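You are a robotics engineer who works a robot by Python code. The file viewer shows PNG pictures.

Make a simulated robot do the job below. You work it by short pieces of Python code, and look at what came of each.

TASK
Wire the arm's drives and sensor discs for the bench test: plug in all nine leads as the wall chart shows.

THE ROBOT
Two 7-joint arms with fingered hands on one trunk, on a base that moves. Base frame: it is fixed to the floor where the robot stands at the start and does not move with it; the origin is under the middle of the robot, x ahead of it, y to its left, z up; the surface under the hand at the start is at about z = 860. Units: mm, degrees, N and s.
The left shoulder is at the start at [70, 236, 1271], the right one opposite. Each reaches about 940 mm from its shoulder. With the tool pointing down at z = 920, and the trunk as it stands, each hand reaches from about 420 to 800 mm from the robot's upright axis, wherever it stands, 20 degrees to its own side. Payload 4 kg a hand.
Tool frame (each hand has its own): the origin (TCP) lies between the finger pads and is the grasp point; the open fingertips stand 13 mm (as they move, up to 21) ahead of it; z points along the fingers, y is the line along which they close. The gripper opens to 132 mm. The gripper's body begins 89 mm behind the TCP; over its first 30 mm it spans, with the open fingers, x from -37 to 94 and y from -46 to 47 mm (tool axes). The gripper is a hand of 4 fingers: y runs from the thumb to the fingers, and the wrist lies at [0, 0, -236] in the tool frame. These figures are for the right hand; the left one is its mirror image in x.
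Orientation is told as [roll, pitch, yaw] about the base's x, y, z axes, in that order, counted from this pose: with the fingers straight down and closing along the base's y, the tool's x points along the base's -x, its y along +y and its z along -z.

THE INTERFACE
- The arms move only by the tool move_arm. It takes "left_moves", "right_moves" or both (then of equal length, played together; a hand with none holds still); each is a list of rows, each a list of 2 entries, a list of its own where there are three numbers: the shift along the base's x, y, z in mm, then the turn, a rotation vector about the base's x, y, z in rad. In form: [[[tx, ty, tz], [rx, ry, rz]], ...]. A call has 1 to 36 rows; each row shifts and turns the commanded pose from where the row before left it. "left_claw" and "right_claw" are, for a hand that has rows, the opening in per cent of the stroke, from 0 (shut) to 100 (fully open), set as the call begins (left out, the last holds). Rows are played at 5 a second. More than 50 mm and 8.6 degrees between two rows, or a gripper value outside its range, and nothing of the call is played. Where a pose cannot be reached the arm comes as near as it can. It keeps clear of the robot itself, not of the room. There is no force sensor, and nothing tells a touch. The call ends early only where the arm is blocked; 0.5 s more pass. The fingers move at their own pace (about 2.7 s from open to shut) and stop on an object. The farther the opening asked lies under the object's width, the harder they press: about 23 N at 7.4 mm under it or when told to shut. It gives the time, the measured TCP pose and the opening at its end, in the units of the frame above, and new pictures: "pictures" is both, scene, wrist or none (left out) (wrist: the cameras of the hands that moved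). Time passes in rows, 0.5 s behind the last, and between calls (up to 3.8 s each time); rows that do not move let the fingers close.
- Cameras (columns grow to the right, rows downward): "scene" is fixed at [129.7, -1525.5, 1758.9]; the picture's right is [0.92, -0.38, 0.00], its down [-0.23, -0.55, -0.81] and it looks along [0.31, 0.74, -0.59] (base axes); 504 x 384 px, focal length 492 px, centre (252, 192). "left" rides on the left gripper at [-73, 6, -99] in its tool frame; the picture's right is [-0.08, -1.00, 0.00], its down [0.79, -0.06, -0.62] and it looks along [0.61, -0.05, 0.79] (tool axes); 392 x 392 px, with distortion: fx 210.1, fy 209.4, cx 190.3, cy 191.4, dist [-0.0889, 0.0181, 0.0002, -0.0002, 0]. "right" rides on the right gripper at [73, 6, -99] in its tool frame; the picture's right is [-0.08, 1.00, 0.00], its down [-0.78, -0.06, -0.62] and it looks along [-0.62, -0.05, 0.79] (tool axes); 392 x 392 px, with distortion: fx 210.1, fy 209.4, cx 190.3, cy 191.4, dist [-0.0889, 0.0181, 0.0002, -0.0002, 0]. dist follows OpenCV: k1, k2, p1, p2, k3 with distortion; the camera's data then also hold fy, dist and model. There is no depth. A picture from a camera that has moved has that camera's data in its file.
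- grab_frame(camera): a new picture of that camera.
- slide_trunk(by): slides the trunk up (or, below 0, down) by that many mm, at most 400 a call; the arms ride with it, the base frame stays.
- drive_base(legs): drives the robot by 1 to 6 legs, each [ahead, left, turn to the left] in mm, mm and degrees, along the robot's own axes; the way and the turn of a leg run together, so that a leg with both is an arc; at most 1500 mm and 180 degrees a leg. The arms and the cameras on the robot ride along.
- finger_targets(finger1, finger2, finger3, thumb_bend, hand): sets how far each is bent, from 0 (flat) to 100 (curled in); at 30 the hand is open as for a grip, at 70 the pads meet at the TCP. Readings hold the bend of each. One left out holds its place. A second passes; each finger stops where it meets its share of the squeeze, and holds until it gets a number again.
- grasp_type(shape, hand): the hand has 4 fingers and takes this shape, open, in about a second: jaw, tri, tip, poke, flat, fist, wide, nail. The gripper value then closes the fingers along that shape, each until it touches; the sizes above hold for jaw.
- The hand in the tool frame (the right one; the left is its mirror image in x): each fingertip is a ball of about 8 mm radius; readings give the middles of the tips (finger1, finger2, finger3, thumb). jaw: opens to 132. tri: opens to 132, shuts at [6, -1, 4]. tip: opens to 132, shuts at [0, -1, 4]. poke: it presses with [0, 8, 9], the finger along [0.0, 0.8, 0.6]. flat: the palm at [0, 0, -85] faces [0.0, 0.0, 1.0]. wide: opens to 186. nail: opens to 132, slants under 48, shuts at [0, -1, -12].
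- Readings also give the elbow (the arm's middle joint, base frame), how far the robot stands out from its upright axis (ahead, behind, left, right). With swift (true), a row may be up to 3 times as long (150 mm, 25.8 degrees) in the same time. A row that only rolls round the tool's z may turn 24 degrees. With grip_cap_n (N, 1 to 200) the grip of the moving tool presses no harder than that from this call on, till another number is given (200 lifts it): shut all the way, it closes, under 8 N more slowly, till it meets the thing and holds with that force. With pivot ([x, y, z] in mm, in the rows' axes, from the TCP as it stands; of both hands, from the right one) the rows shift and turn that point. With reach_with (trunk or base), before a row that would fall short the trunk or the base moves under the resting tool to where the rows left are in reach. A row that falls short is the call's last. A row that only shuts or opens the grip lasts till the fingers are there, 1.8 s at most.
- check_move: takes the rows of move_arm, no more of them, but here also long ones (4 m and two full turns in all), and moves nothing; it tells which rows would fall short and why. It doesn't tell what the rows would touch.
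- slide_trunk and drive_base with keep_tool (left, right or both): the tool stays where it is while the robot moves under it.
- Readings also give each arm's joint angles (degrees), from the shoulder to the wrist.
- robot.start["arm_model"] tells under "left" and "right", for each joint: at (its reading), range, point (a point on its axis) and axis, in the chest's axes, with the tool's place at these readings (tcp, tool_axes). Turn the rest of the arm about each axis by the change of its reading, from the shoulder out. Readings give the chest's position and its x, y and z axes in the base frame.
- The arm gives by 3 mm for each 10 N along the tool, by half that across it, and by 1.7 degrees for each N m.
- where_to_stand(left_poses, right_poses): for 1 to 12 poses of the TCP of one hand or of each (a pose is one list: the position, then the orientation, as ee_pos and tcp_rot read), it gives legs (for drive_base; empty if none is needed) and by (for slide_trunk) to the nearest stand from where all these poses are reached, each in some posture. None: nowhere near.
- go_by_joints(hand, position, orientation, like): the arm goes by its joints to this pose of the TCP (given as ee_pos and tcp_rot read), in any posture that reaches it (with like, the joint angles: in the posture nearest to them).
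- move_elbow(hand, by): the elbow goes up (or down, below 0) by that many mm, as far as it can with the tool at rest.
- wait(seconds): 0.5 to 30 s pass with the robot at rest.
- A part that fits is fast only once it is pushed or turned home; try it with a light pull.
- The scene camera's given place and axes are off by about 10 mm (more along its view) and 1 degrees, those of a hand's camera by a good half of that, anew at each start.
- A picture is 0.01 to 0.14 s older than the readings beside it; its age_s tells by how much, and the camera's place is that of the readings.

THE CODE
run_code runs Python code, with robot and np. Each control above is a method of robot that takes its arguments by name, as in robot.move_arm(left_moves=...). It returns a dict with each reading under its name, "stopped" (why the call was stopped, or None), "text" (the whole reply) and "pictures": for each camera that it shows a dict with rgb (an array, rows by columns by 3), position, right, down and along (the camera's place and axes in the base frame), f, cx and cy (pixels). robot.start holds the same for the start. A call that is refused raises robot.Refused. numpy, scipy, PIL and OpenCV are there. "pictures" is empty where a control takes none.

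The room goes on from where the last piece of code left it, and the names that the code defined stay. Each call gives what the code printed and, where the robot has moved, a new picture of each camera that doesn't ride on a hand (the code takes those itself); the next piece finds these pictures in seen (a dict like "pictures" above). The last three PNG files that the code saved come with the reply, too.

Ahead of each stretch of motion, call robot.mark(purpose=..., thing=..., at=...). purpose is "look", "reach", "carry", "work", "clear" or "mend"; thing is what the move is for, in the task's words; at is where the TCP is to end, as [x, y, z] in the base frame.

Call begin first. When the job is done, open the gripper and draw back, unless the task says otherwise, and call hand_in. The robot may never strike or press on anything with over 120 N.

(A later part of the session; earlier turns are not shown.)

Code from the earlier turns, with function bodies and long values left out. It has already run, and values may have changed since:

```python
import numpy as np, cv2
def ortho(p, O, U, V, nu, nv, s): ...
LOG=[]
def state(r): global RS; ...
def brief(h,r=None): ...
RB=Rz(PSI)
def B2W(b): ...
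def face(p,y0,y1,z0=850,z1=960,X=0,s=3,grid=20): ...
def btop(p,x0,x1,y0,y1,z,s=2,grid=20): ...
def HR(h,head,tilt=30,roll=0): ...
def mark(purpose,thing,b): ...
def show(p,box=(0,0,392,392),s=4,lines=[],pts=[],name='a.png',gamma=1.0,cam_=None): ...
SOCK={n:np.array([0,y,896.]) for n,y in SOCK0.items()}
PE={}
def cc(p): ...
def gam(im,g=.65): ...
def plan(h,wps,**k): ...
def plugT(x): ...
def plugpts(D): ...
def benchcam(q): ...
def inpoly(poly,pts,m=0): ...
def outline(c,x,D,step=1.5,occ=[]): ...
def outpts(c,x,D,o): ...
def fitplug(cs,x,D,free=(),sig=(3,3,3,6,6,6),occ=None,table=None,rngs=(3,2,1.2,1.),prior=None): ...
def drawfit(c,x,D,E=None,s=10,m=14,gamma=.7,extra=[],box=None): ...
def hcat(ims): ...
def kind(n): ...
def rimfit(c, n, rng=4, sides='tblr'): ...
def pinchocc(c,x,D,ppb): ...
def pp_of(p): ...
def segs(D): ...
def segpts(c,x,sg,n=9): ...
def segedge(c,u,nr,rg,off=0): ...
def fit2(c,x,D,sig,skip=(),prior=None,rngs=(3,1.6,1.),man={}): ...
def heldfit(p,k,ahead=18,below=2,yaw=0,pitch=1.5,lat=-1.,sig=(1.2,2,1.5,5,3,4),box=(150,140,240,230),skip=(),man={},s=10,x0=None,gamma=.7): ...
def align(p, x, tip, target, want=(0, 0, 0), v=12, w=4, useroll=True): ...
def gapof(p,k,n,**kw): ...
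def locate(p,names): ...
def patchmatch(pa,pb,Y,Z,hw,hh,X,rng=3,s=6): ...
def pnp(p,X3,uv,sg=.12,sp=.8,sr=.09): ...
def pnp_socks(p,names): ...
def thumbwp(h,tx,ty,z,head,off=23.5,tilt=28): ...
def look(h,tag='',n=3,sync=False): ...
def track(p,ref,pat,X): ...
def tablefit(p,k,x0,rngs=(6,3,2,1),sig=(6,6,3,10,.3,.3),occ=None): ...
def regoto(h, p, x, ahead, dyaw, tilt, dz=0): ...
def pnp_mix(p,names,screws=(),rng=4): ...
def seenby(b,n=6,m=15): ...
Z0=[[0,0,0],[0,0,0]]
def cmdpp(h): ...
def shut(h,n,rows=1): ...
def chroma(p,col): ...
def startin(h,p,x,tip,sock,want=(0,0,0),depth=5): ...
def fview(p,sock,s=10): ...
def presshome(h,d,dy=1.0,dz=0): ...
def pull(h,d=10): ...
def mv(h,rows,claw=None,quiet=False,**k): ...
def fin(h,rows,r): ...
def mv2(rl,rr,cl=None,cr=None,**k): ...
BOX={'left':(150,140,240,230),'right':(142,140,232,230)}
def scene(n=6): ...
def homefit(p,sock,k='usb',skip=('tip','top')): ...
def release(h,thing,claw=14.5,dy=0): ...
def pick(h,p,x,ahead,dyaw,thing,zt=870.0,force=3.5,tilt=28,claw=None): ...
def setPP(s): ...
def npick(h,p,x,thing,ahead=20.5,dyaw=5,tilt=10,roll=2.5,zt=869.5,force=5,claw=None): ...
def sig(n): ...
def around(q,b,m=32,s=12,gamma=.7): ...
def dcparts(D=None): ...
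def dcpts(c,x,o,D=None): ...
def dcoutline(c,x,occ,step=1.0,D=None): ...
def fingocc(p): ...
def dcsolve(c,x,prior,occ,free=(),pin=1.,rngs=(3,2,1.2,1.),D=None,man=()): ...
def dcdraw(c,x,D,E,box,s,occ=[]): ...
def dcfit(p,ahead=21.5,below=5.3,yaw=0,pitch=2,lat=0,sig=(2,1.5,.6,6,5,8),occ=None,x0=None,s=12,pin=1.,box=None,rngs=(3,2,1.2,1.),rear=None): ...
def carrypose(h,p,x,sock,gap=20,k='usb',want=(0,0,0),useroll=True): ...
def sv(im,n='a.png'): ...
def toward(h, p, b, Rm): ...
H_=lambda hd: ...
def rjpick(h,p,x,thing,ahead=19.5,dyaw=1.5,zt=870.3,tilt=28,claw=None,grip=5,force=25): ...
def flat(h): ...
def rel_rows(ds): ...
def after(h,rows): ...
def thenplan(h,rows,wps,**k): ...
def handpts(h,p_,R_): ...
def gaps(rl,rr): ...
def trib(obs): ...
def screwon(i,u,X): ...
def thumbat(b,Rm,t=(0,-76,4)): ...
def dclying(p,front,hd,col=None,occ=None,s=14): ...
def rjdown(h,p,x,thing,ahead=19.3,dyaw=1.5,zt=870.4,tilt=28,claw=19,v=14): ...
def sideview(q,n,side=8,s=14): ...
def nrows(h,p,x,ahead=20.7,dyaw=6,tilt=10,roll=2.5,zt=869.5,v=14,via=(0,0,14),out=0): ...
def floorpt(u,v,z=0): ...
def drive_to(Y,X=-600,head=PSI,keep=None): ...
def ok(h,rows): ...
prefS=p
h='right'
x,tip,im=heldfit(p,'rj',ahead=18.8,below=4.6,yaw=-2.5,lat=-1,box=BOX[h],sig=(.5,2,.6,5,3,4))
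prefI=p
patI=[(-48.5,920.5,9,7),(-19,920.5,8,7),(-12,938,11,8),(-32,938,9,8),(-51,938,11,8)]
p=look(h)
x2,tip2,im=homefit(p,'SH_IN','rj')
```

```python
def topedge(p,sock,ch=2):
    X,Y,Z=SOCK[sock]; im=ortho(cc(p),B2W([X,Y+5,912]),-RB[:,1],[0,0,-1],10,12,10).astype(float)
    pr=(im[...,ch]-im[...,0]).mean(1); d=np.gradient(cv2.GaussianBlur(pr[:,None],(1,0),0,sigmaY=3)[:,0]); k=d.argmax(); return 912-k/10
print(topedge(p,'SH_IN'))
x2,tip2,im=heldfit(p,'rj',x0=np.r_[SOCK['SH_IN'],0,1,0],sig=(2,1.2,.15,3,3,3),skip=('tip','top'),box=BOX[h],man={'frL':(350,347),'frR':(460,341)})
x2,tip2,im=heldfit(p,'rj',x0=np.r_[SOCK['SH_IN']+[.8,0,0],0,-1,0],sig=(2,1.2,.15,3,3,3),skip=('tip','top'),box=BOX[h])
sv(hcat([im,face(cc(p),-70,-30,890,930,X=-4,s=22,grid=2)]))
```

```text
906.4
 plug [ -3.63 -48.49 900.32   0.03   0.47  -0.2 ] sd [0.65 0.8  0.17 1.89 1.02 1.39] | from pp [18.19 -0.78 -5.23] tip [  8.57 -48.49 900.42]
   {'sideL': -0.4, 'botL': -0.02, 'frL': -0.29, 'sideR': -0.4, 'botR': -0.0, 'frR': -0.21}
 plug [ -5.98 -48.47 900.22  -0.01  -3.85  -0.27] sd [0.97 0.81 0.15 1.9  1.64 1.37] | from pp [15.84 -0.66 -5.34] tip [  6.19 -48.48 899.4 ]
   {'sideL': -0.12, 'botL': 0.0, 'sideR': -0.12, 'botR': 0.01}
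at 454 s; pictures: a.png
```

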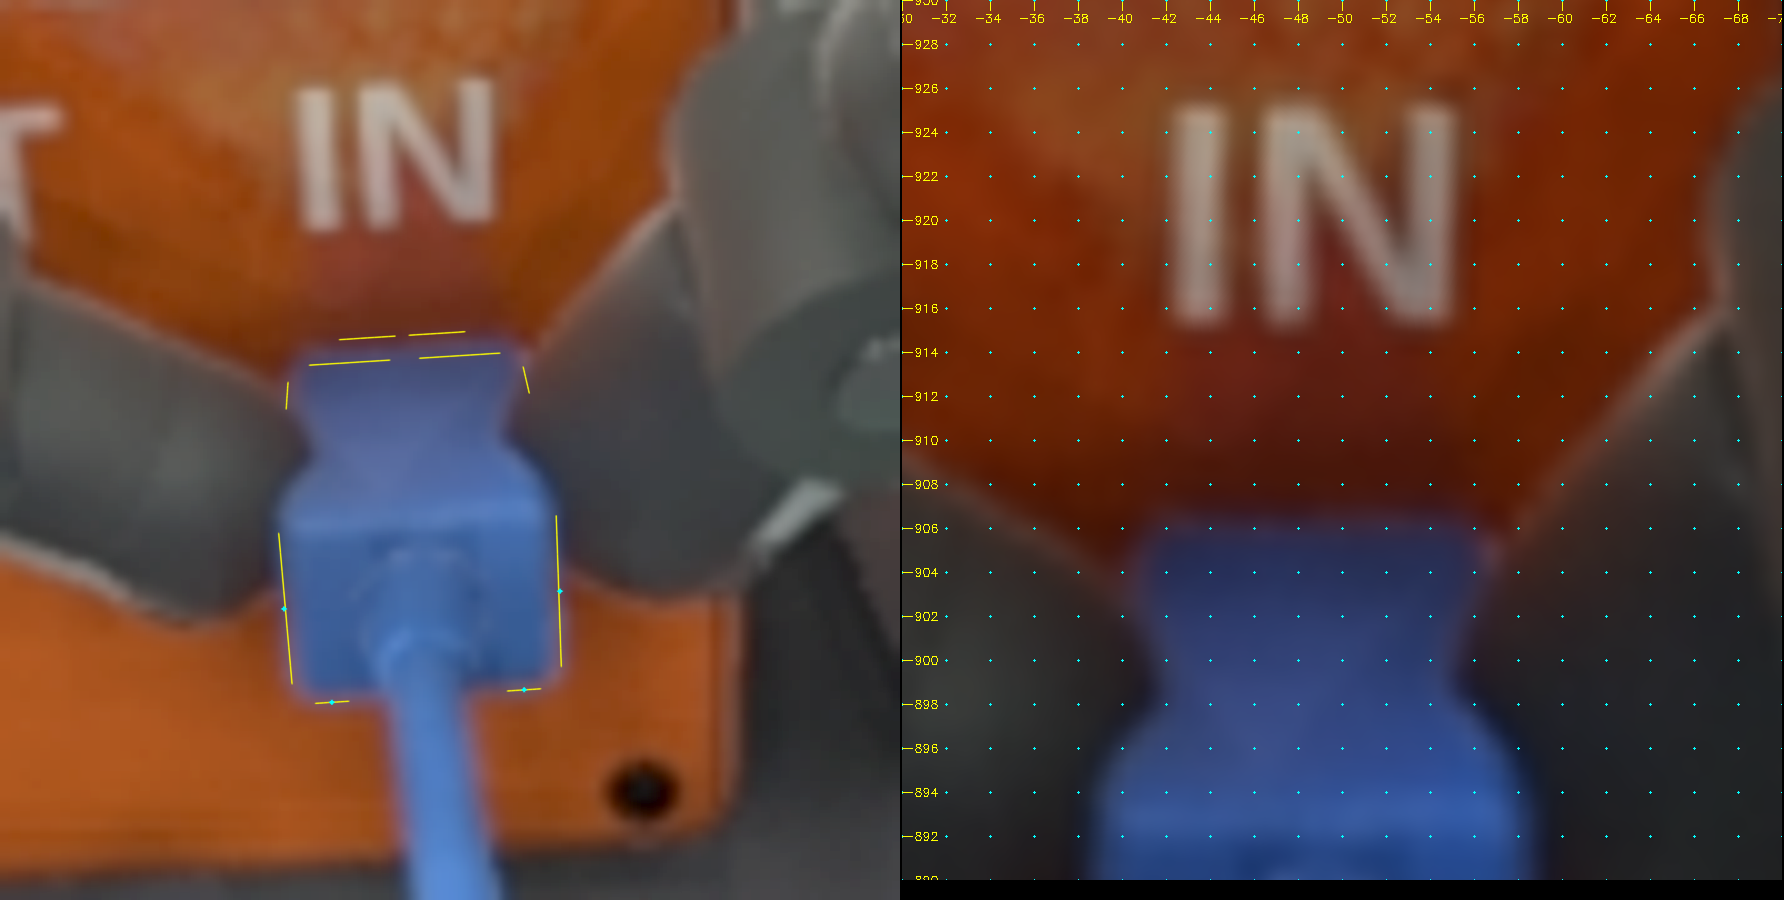

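```python
ims=[]
for i,q in (LOG.items() if isinstance(LOG,dict) else enumerate(LOG)):
    try: pb=pp_of(q)
    except Exception: continue
    for s in ('EL_OUT','EL_IN','SH_IN'):
        if abs(pb[1]-SOCK[s][1])<4 and -30<pb[0]<-10 and abs(pb[2]-905)<6:
            X,Y,Z=SOCK[s]
            print(i,q['hand'],s,pb.round(1),i in PE,topedge(q,s,2 if s!='EL_IN' else 1))
            im=face(cc(q),round(Y)-14,round(Y)+14,870,930,X=X,s=11,grid=2).copy(); cv2.putText(im,f'{i} {s}',(40,40),0,.7,(255,255,255),2); ims.append(im)
sv(hcat(ims))
```

```text
161 right EL_IN [ -23.4 -330.2  904.4] True 905.0
162 right EL_IN [ -19.7 -330.3  904.5] True 906.3
163 right EL_IN [ -20.5 -330.   904.7] True 906.3
173 left EL_OUT [ -21.3 -292.4  905.2] True 906.7
174 left EL_OUT [ -22.3 -292.6  905.2] True 906.6
206 right SH_IN [-21.8 -48.5 905.6] True 906.4
at 454 s; pictures: a.png
```

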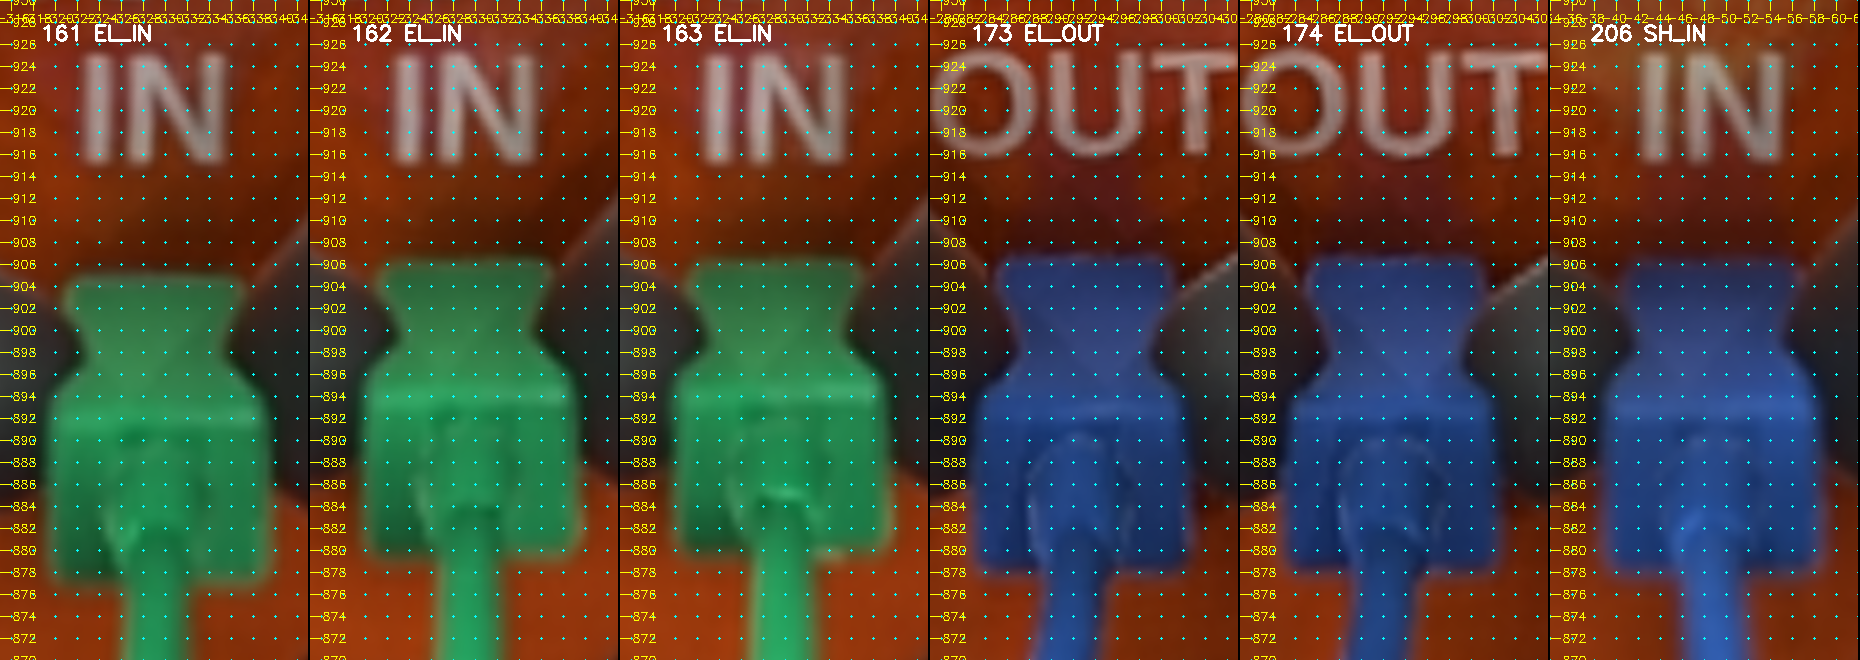

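```python
mark('work','light pull on the blue plug in SHOULDER IN',cmdpp(h)+[-8.5,0,0])
pull(h,8.5)
p=look(h); track(p,prefI,patI,-4.0); print(topedge(p,'SH_IN'))
sv(hcat([fview(LOG[206],'SH_IN',12),fview(p,'SH_IN',12)]))
q=scene(8); sv(gam(btop(q,-280,40,-700,240,866,s=2),.75),'c.png')
```

```text
right t 454.5 w 108.8 [0.0, 68.0, 3.0, 65.0] cmd [-25.5 -49.2 905.4] read [-24.2 -48.8 904.5] q [93.0, 2.0, -108.0, 92.0, -70.0, -25.0, 87.0]
  pic 207 pp [-23.95 -48.76 904.11] ang [ 2.11 27.33  1.09]
  tracked 4 rms 0.07 pp [-23.38 -48.71 905.63]
906.3
at 455 s; pictures: scene, a.png, c.png
```

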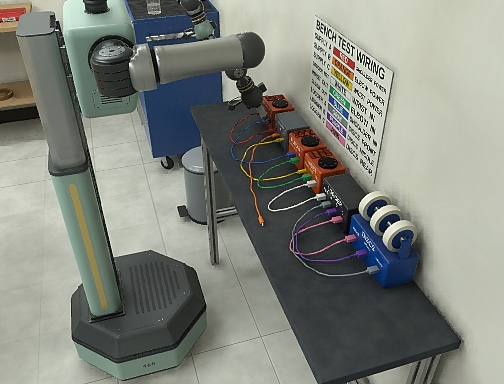

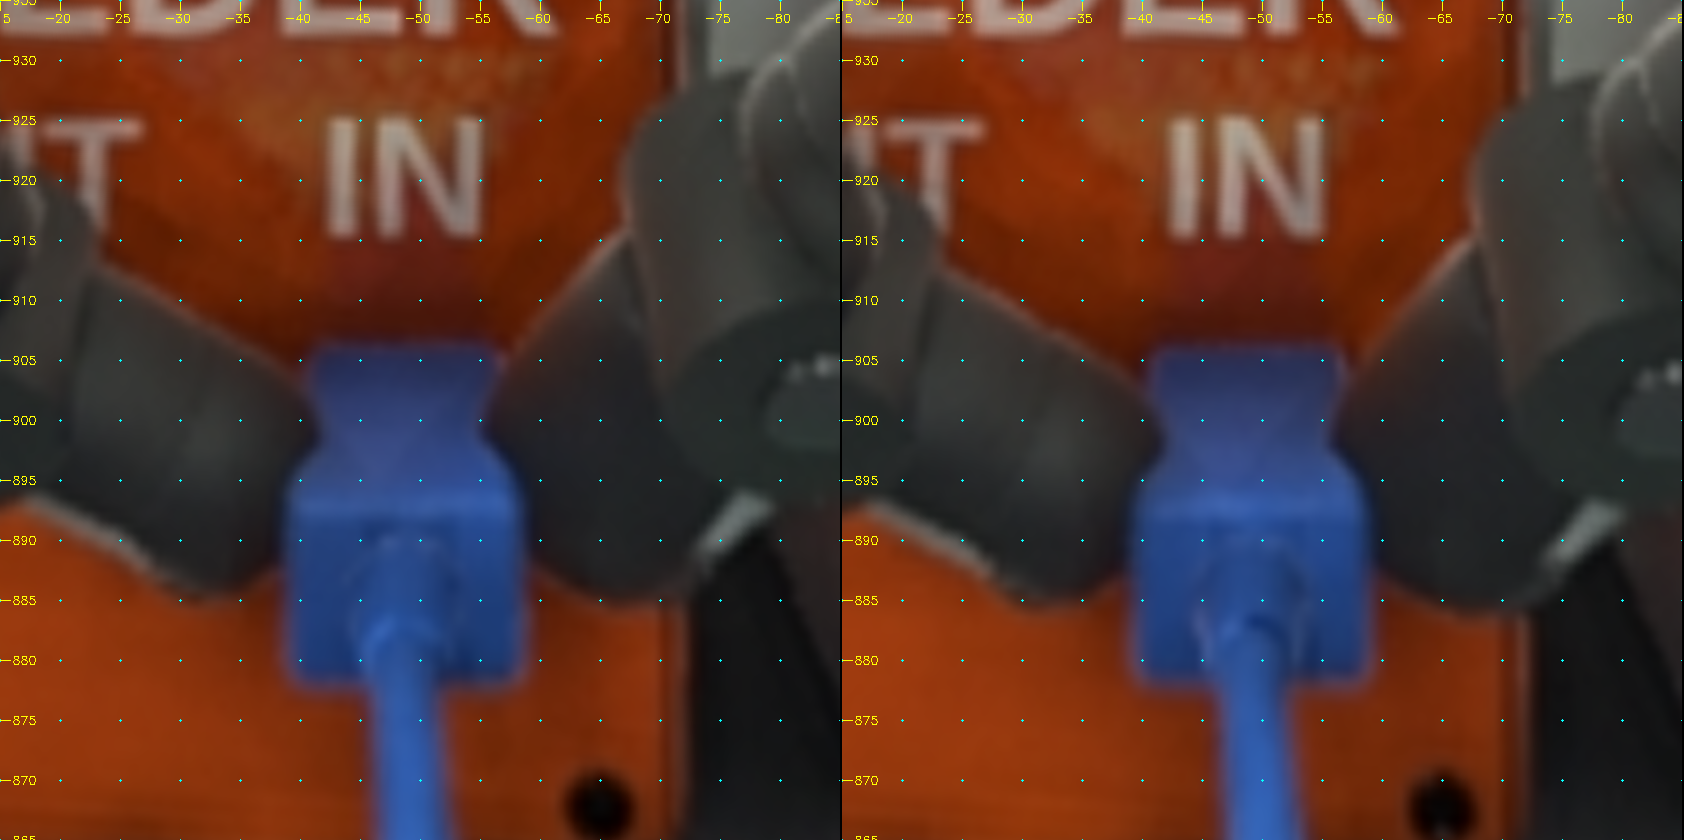

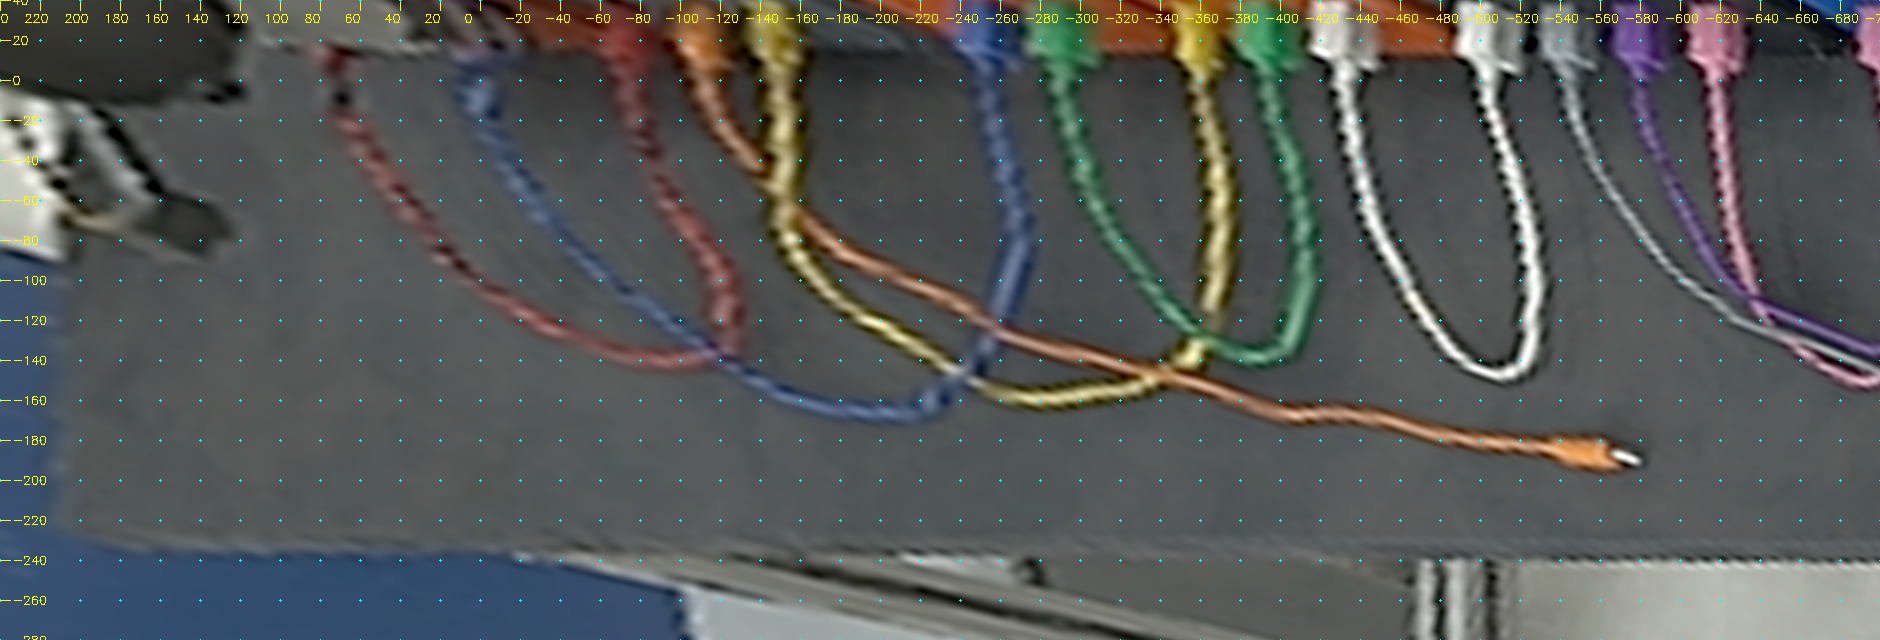

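```python
setPP('tip')
rr=rel_rows([(1.5,0,1),(-1,0,5),(-5,0,9),(-8,0,12)])
rr=thenplan('right',rr,[(np.array([-75,-85,968.]),HR('right',6,23,0)),(np.array([-105,-270,980.]),HR('right',13,20,0))],v=42)
rl=[Z0]*2+plan('left',[(np.array([-130,110,965.]),HR('left',-55,18,0))],v=30)
print(len(rl),len(rr)); n=max(len(rl),len(rr)); rl+=[Z0]*(n-len(rl)); rr+=[Z0]*(n-len(rr))
rr2=thenplan('right',rr,[(np.array([-130,-600,1000.]),HR('right',25,22,0))],v=36)[n:]
setPP('nail'); gL=np.array([-197,-300,905.])
rl2=thenplan('left',rl,[(np.array([-185,-150,955.]),HR('left',-85,13,-1.5)),(gL,HR('left',-103,10,-2.5))],v=42)[n:]
print(len(rl2),len(rr2)); m=max(len(rl2),len(rr2)); rl2+=[Z0]*(m-len(rl2)); rr2+=[Z0]*(m-len(rr2))
print(robot.check_move(left_moves=rl+rl2,right_moves=rr+rr2)['text']); gaps(rl+rl2,rr+rr2)
sv(hcat([sideview(LOG[204],s,side=6) for s in ('SUP_A','SUP_B','SUP_C')]))
```

```text
12 12
12 11
every row is in reach
left fingertips at the last pose, as now bent (base frame): [[484.0, -234.0, 906.0], [553.0, -283.0, 890.0], [472.0, -278.0, 912.0], [594.0, -295.0, 890.0]]
right fingertips at the last pose, as now bent (base frame): [[554.0, -499.0, 1008.0], [613.0, -575.0, 1000.0], [598.0, -488.0, 1021.0], [623.0, -603.0, 1001.0]]
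gaps [220, 220, 217, 200, 171, 151, 137, 141, 152, 164, 177, 188, 193, 195, 200, 205, 210, 216, 211, 206, 200, 194, 183, 164, 151]
at 455 s; pictures: scene, a.png
```

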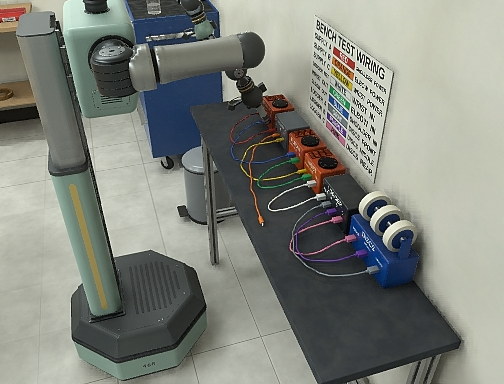

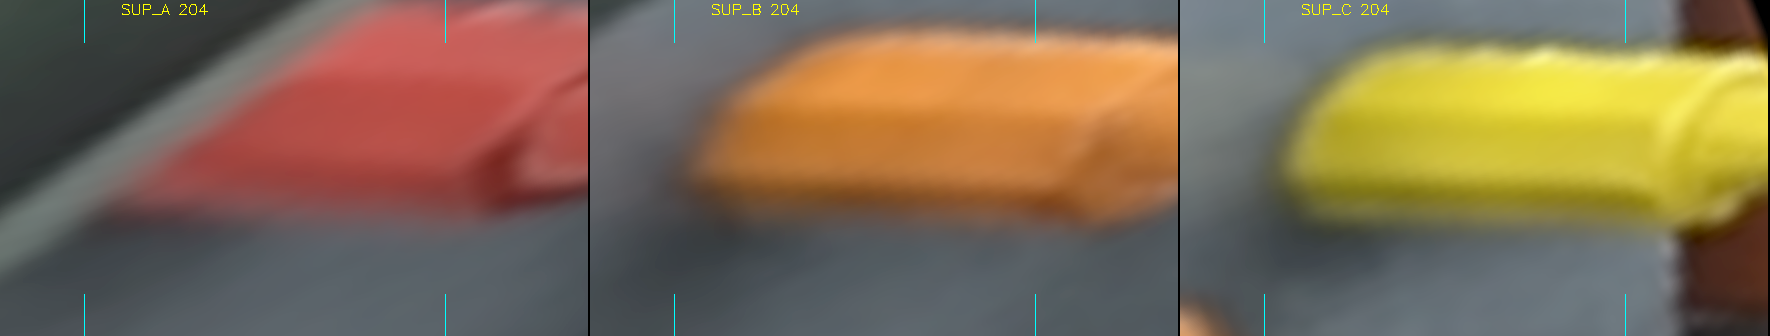

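```python
setPP('tip')
mark('clear','blue lead plug in SHOULDER IN',[-105,-270,980])
mv2(rl,rr,None,19)
pl=look('left')
sv(show(pl,(0,0,392,392),4,name=None,gamma=.7))
pr=look('right'); sv(show(pr,(0,0,392,392),4,name=None,gamma=.7),'b.png')
```

```text
left t 458.1 w 25.7 [1.0, 63.0, 2.0, 62.0] cmd [-130.  110.  965.] read [-130.1  108.8  964. ] q [103.0, 63.0, -106.0, 127.0, -65.0, -1.0, 8.0]
right t 458.1 w 24.8 [1.0, 63.0, 1.0, 63.0] cmd [-105. -270.  980.] read [-105.1 -268.7  978.1] q [112.0, 42.0, -115.0, 129.0, -66.0, -12.0, 71.0]
  pic 208 pp [-129.36  108.73  964.29] ang [-55.05  17.98   0.24]
  pic 209 pp [-105.1  -269.17  978.15] ang [12.95 19.98 -0.16]
at 458 s; pictures: scene, a.png, b.png
```

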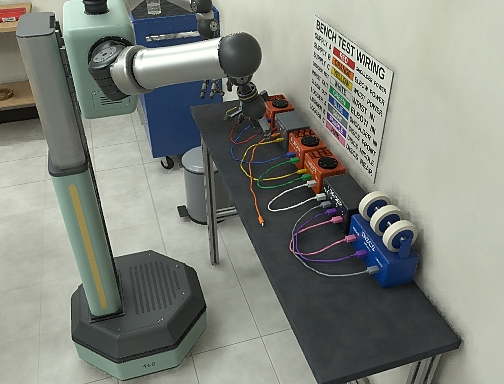

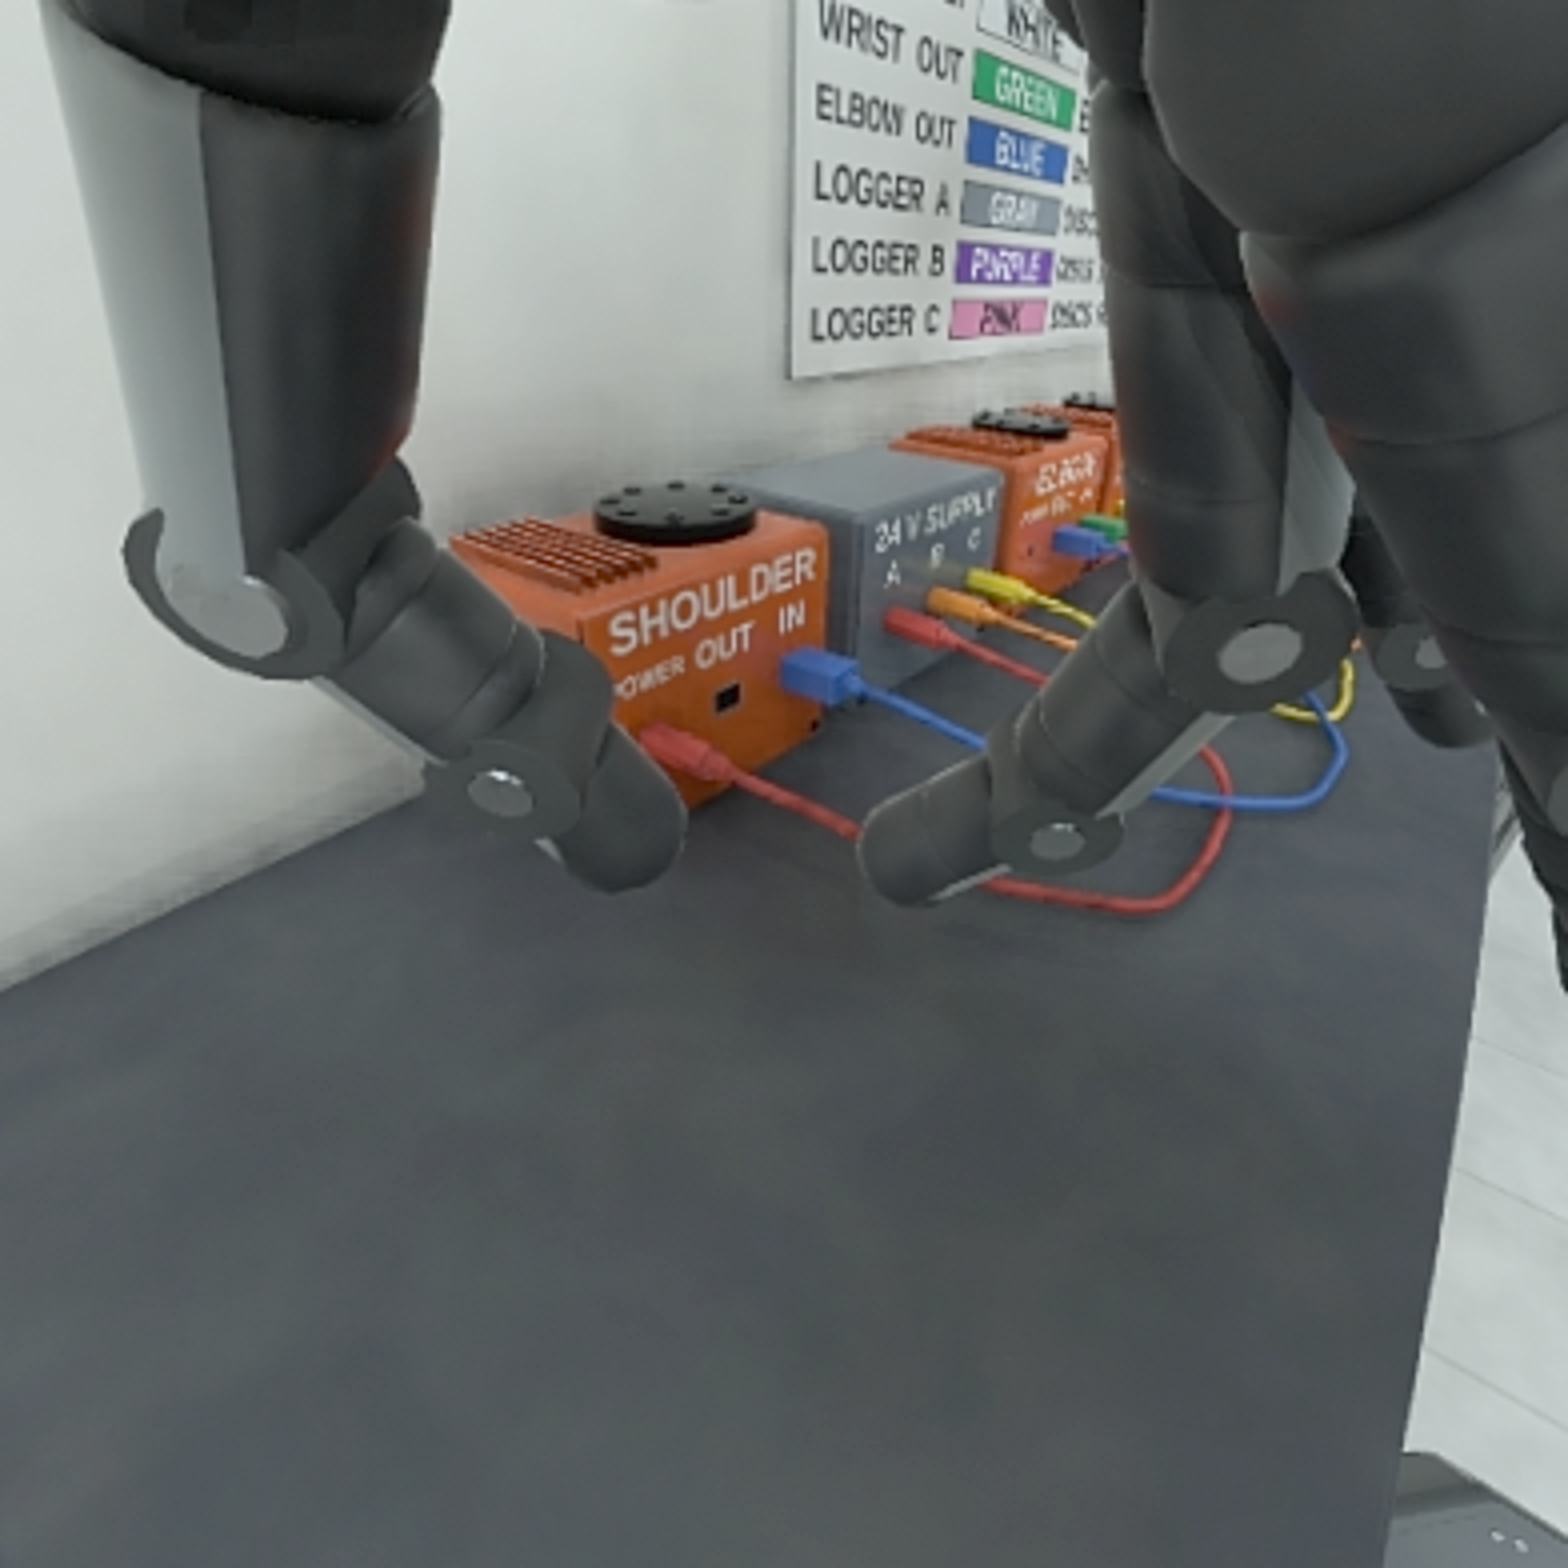

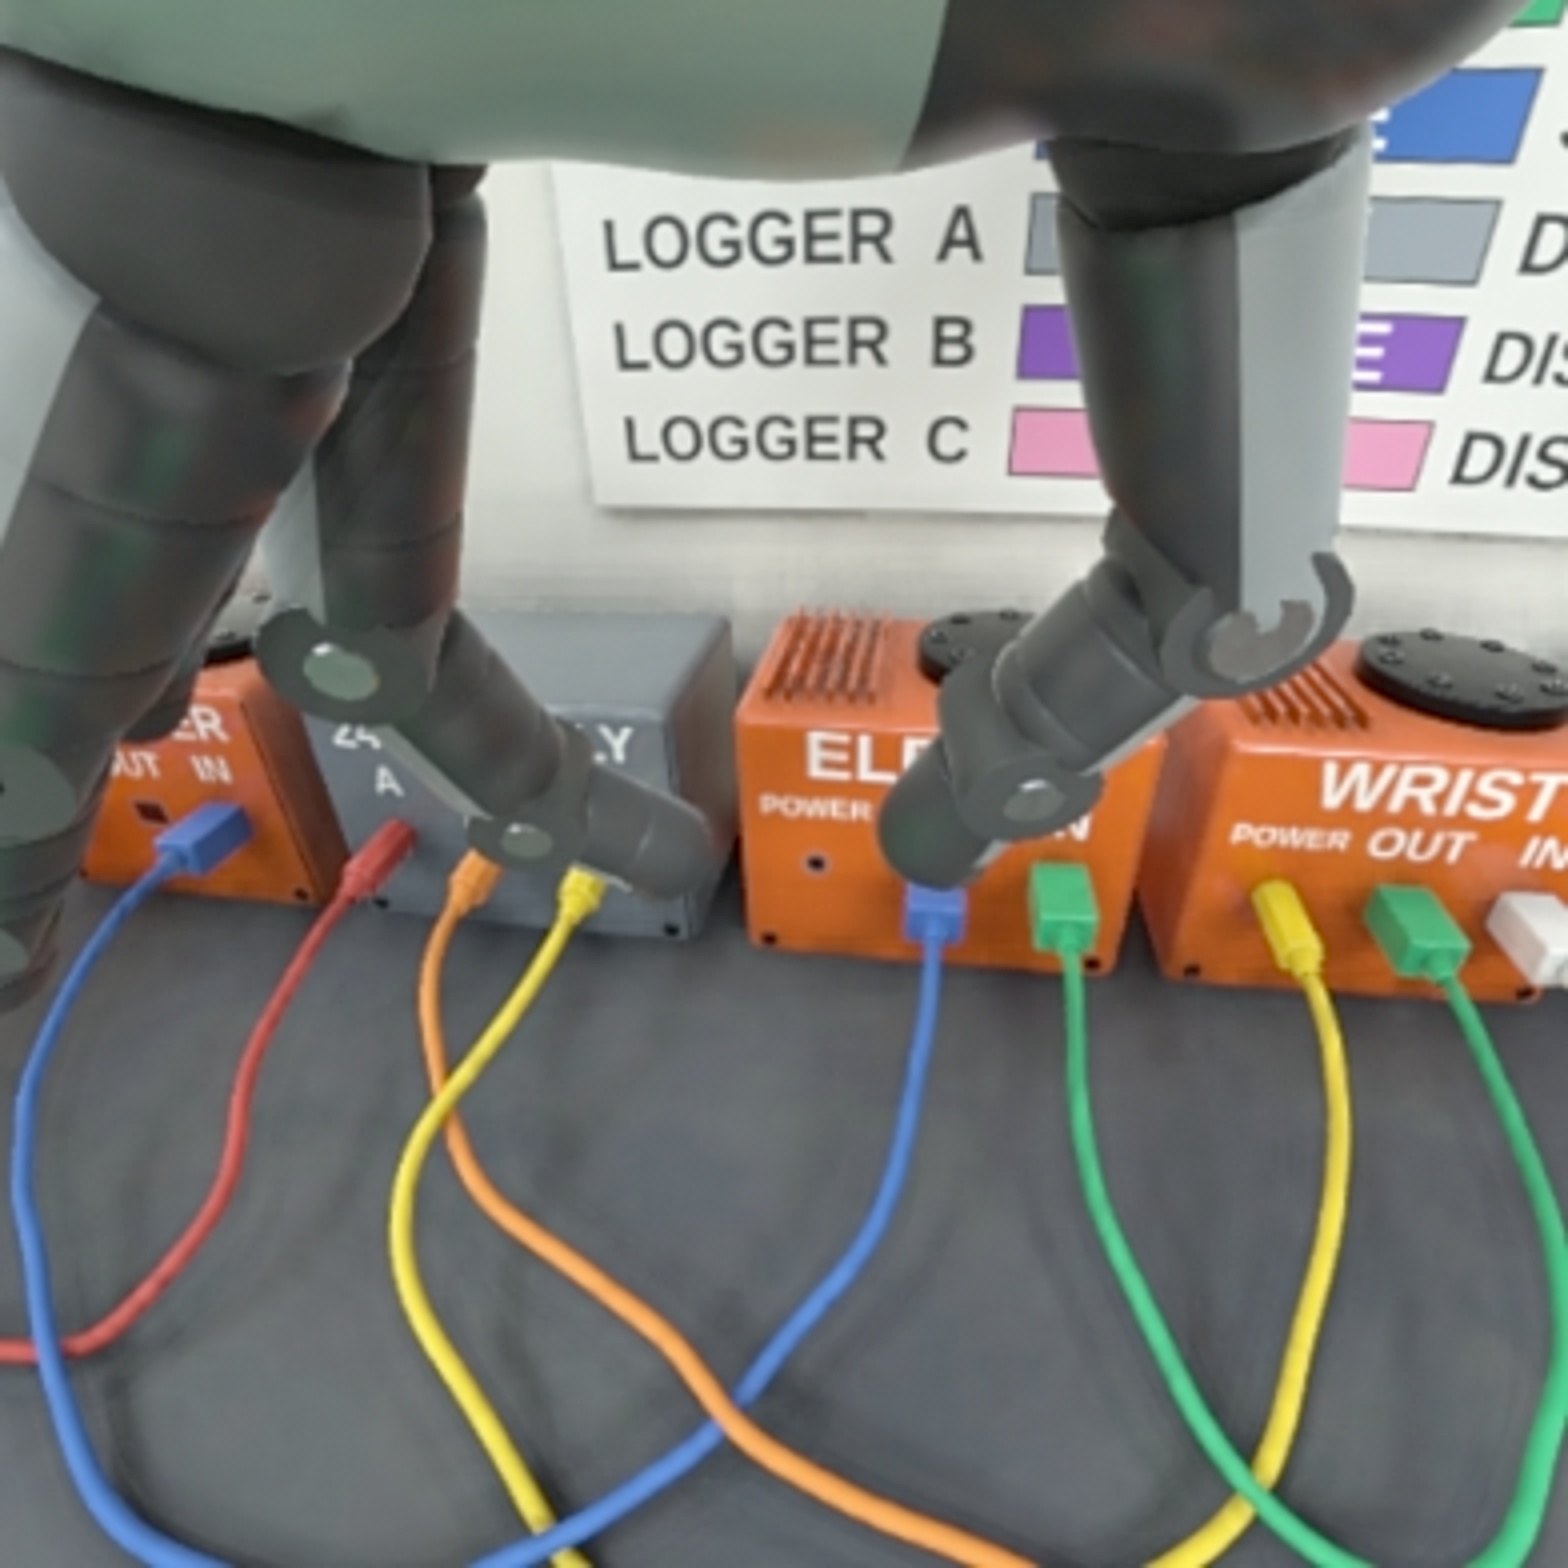

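```python
h='left'; setPP('nail')
mark('reach','orange lead free plug',[-197,-530,905])
state(robot.grasp_type(shape='nail',hand='left'))
mv2(rl2,rr2,17,None)
r=drive_to(-340)
setPP('tip'); pr=look('right',sync=True); setPP('nail')
p=look(h,sync=True); brief(h)
sv(hcat([gam(btop(cc(p),-250,-150,-610,-510,866.5,s=9,grid=10),.75),show(p,(0,0,392,392),3,name=None,gamma=.7)]))
sv(show(pr,(0,0,392,392),4,name=None,gamma=.7),'b.png')
```

```text
left t 462.7 w 22.3 [2.0, 69.0, 4.0, 52.0] cmd [-197. -300.  905.] read [-196.6 -302.3  907. ] q [94.0, -12.0, -107.0, 84.0, -62.0, 9.0, -4.0]
right t 462.7 w 24.8 [1.0, 63.0, 1.0, 63.0] cmd [-135.4 -602.8 1015.1] read [-135.6 -601.5 1015.2] q [119.0, 94.0, -112.0, 111.0, -75.0, 3.0, -7.0]
aim [ 170. -292.    0.] got [175.3, -297.7, -4.4] None 465.0
  pic 210 pp [-129.07 -831.65  998.21] ang [24.89 22.24 -0.01]
  pic 211 pp [-193.5  -536.16  905.49] ang [-102.7    10.03   -2.61]
left None t 465.0 [556.7, -521.0, 894.0] [2.7, 10.0, 73.3] w 22.3 [2.0, 69.0, 4.0, 52.0] [[-22.7, 101.6, -11.7], [-0.2, 19.1, -10.8], [23.3, 99.1, -9.3], [0.0, -20.6, -11.8]] [94.2, -12.6, -107.0, 84.0, -62.5, 9.2, -4.4]
at 465 s; pictures: scene, a.png, b.png
```

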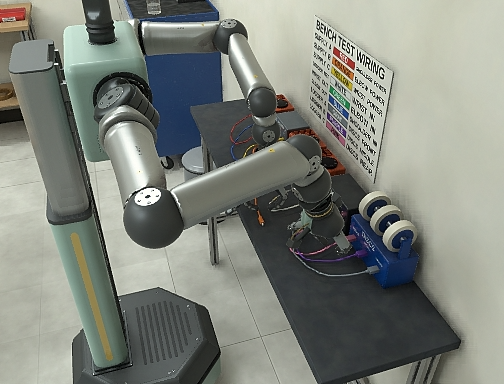

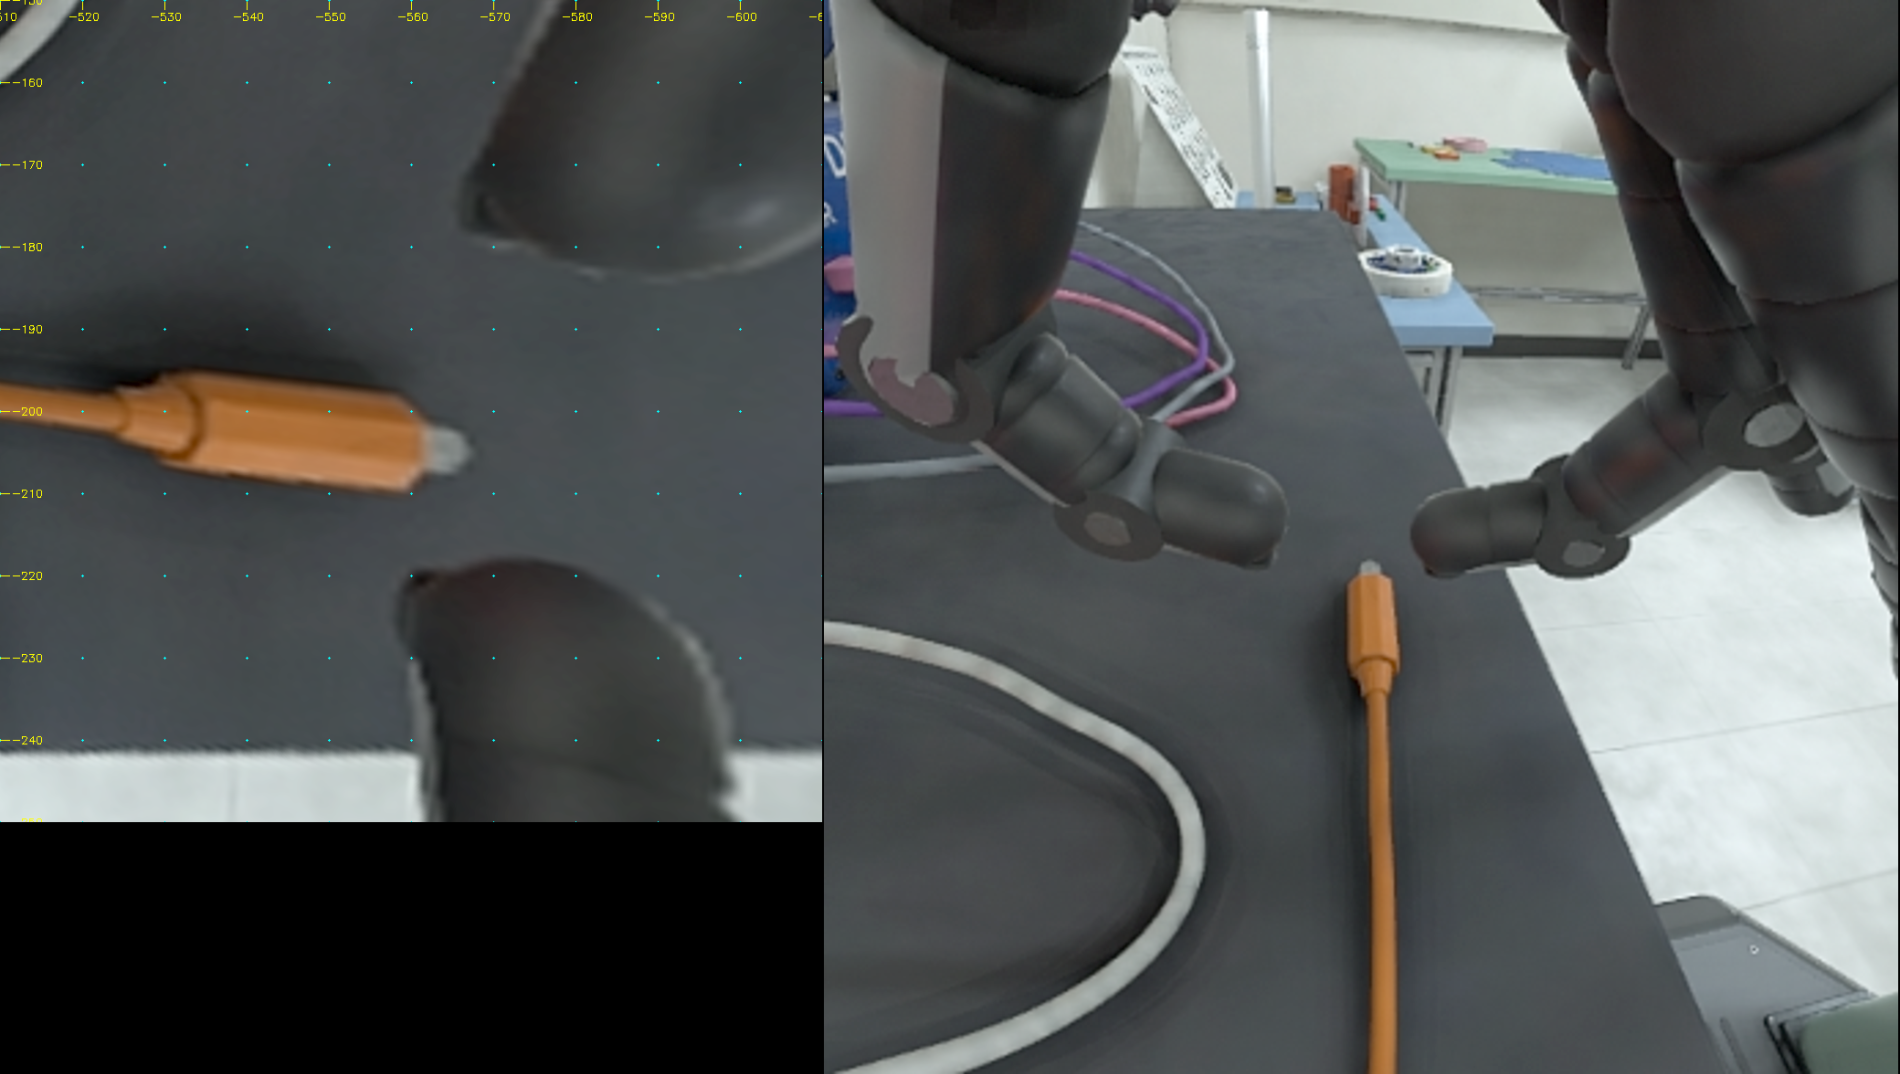

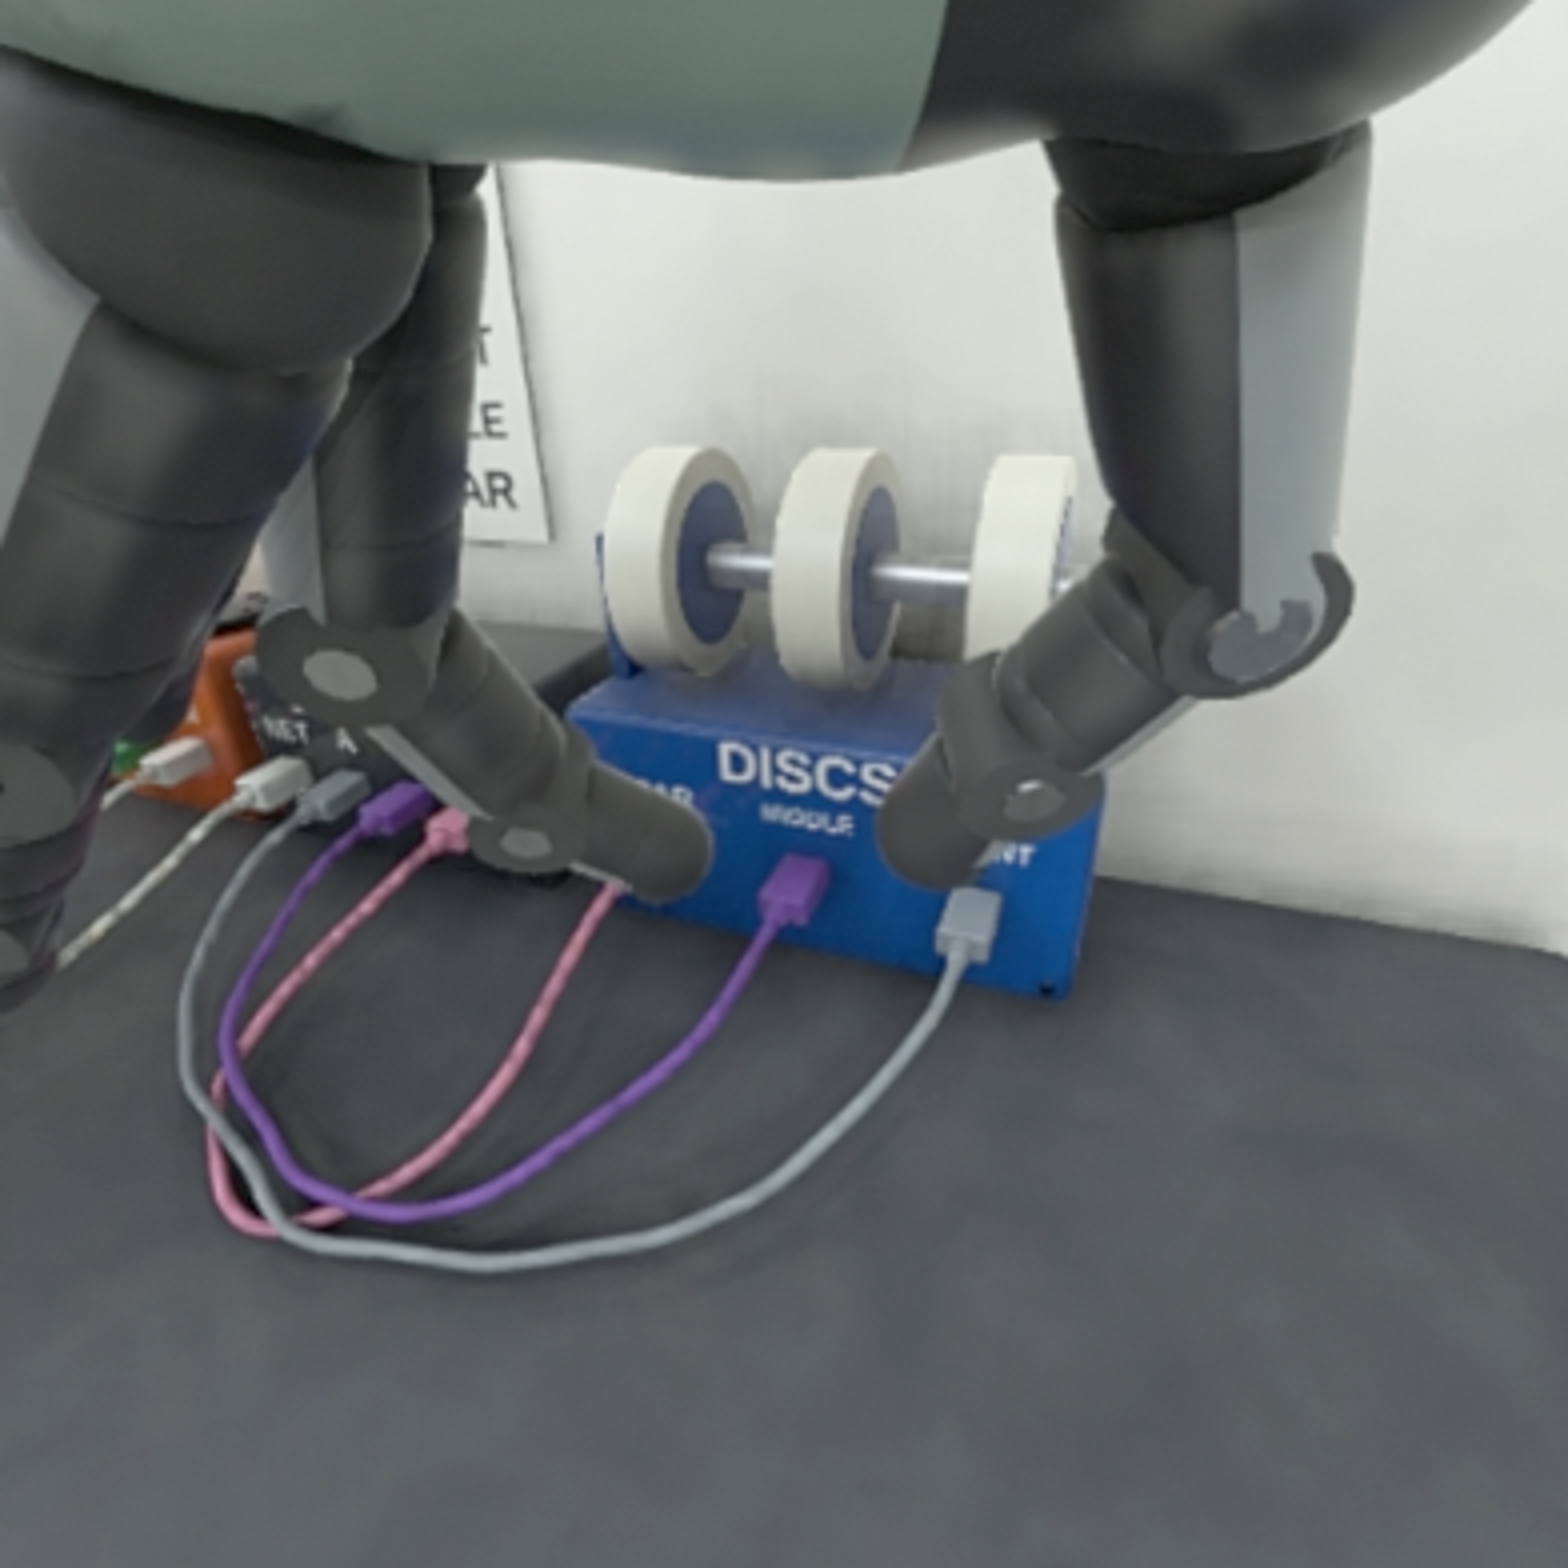

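```python
x,im=dclying(p,(-204,-556),-96.5); xo=x.copy()
assert abs(x[0]+204)<3 and abs(x[1]+556)<3 and abs(x[3]+96.5)<4
rows,g=nrows(h,p,xo,ahead=20.5,dyaw=5.5,zt=869.5); ok(h,rows)
mark('reach','orange lead free plug',g)
mv(h,rows)
p=look(h)
x,im2=dclying(p,xo[:2],xo[3]); t,Rm=plugT(x); print((Rm.T@(t-pp_of(p))).round(2))
sv(hcat([im,im2,show(p,(0,0,392,392),3,name=None,gamma=.7)]))
```

```text
lying [-203.71 -556.13  866.45  -96.35   -0.03   13.54] [0.09 0.16 0.05 0.3  0.29 1.68]
4 every row is in reach
left fingertips at the last pose, as now bent (base frame): [[459.0, -467.0, 871.0], [533.0, -513.0, 870.0], [450.0, -512.0, 876.0], [571.0, -524.0, 870.0]]
left t 466.1 w 22.3 [2.0, 69.0, 4.0, 52.0] cmd [-200.9 -535.9  869.5] read [-200.9 -534.2  870.8] q [90.0, -13.0, -110.0, 83.0, -60.0, 6.0, -5.0]
  pic 212 pp [-200.88 -534.32  871.12] ang [-102.15   10.1    -2.63]
 lying [-204.21 -556.71  866.46  -95.93    0.07   10.56] [0.08 0.17 0.05 0.27 0.28 1.83]
[22.6  -1.84 -4.43]
at 466 s; pictures: scene, a.png
```

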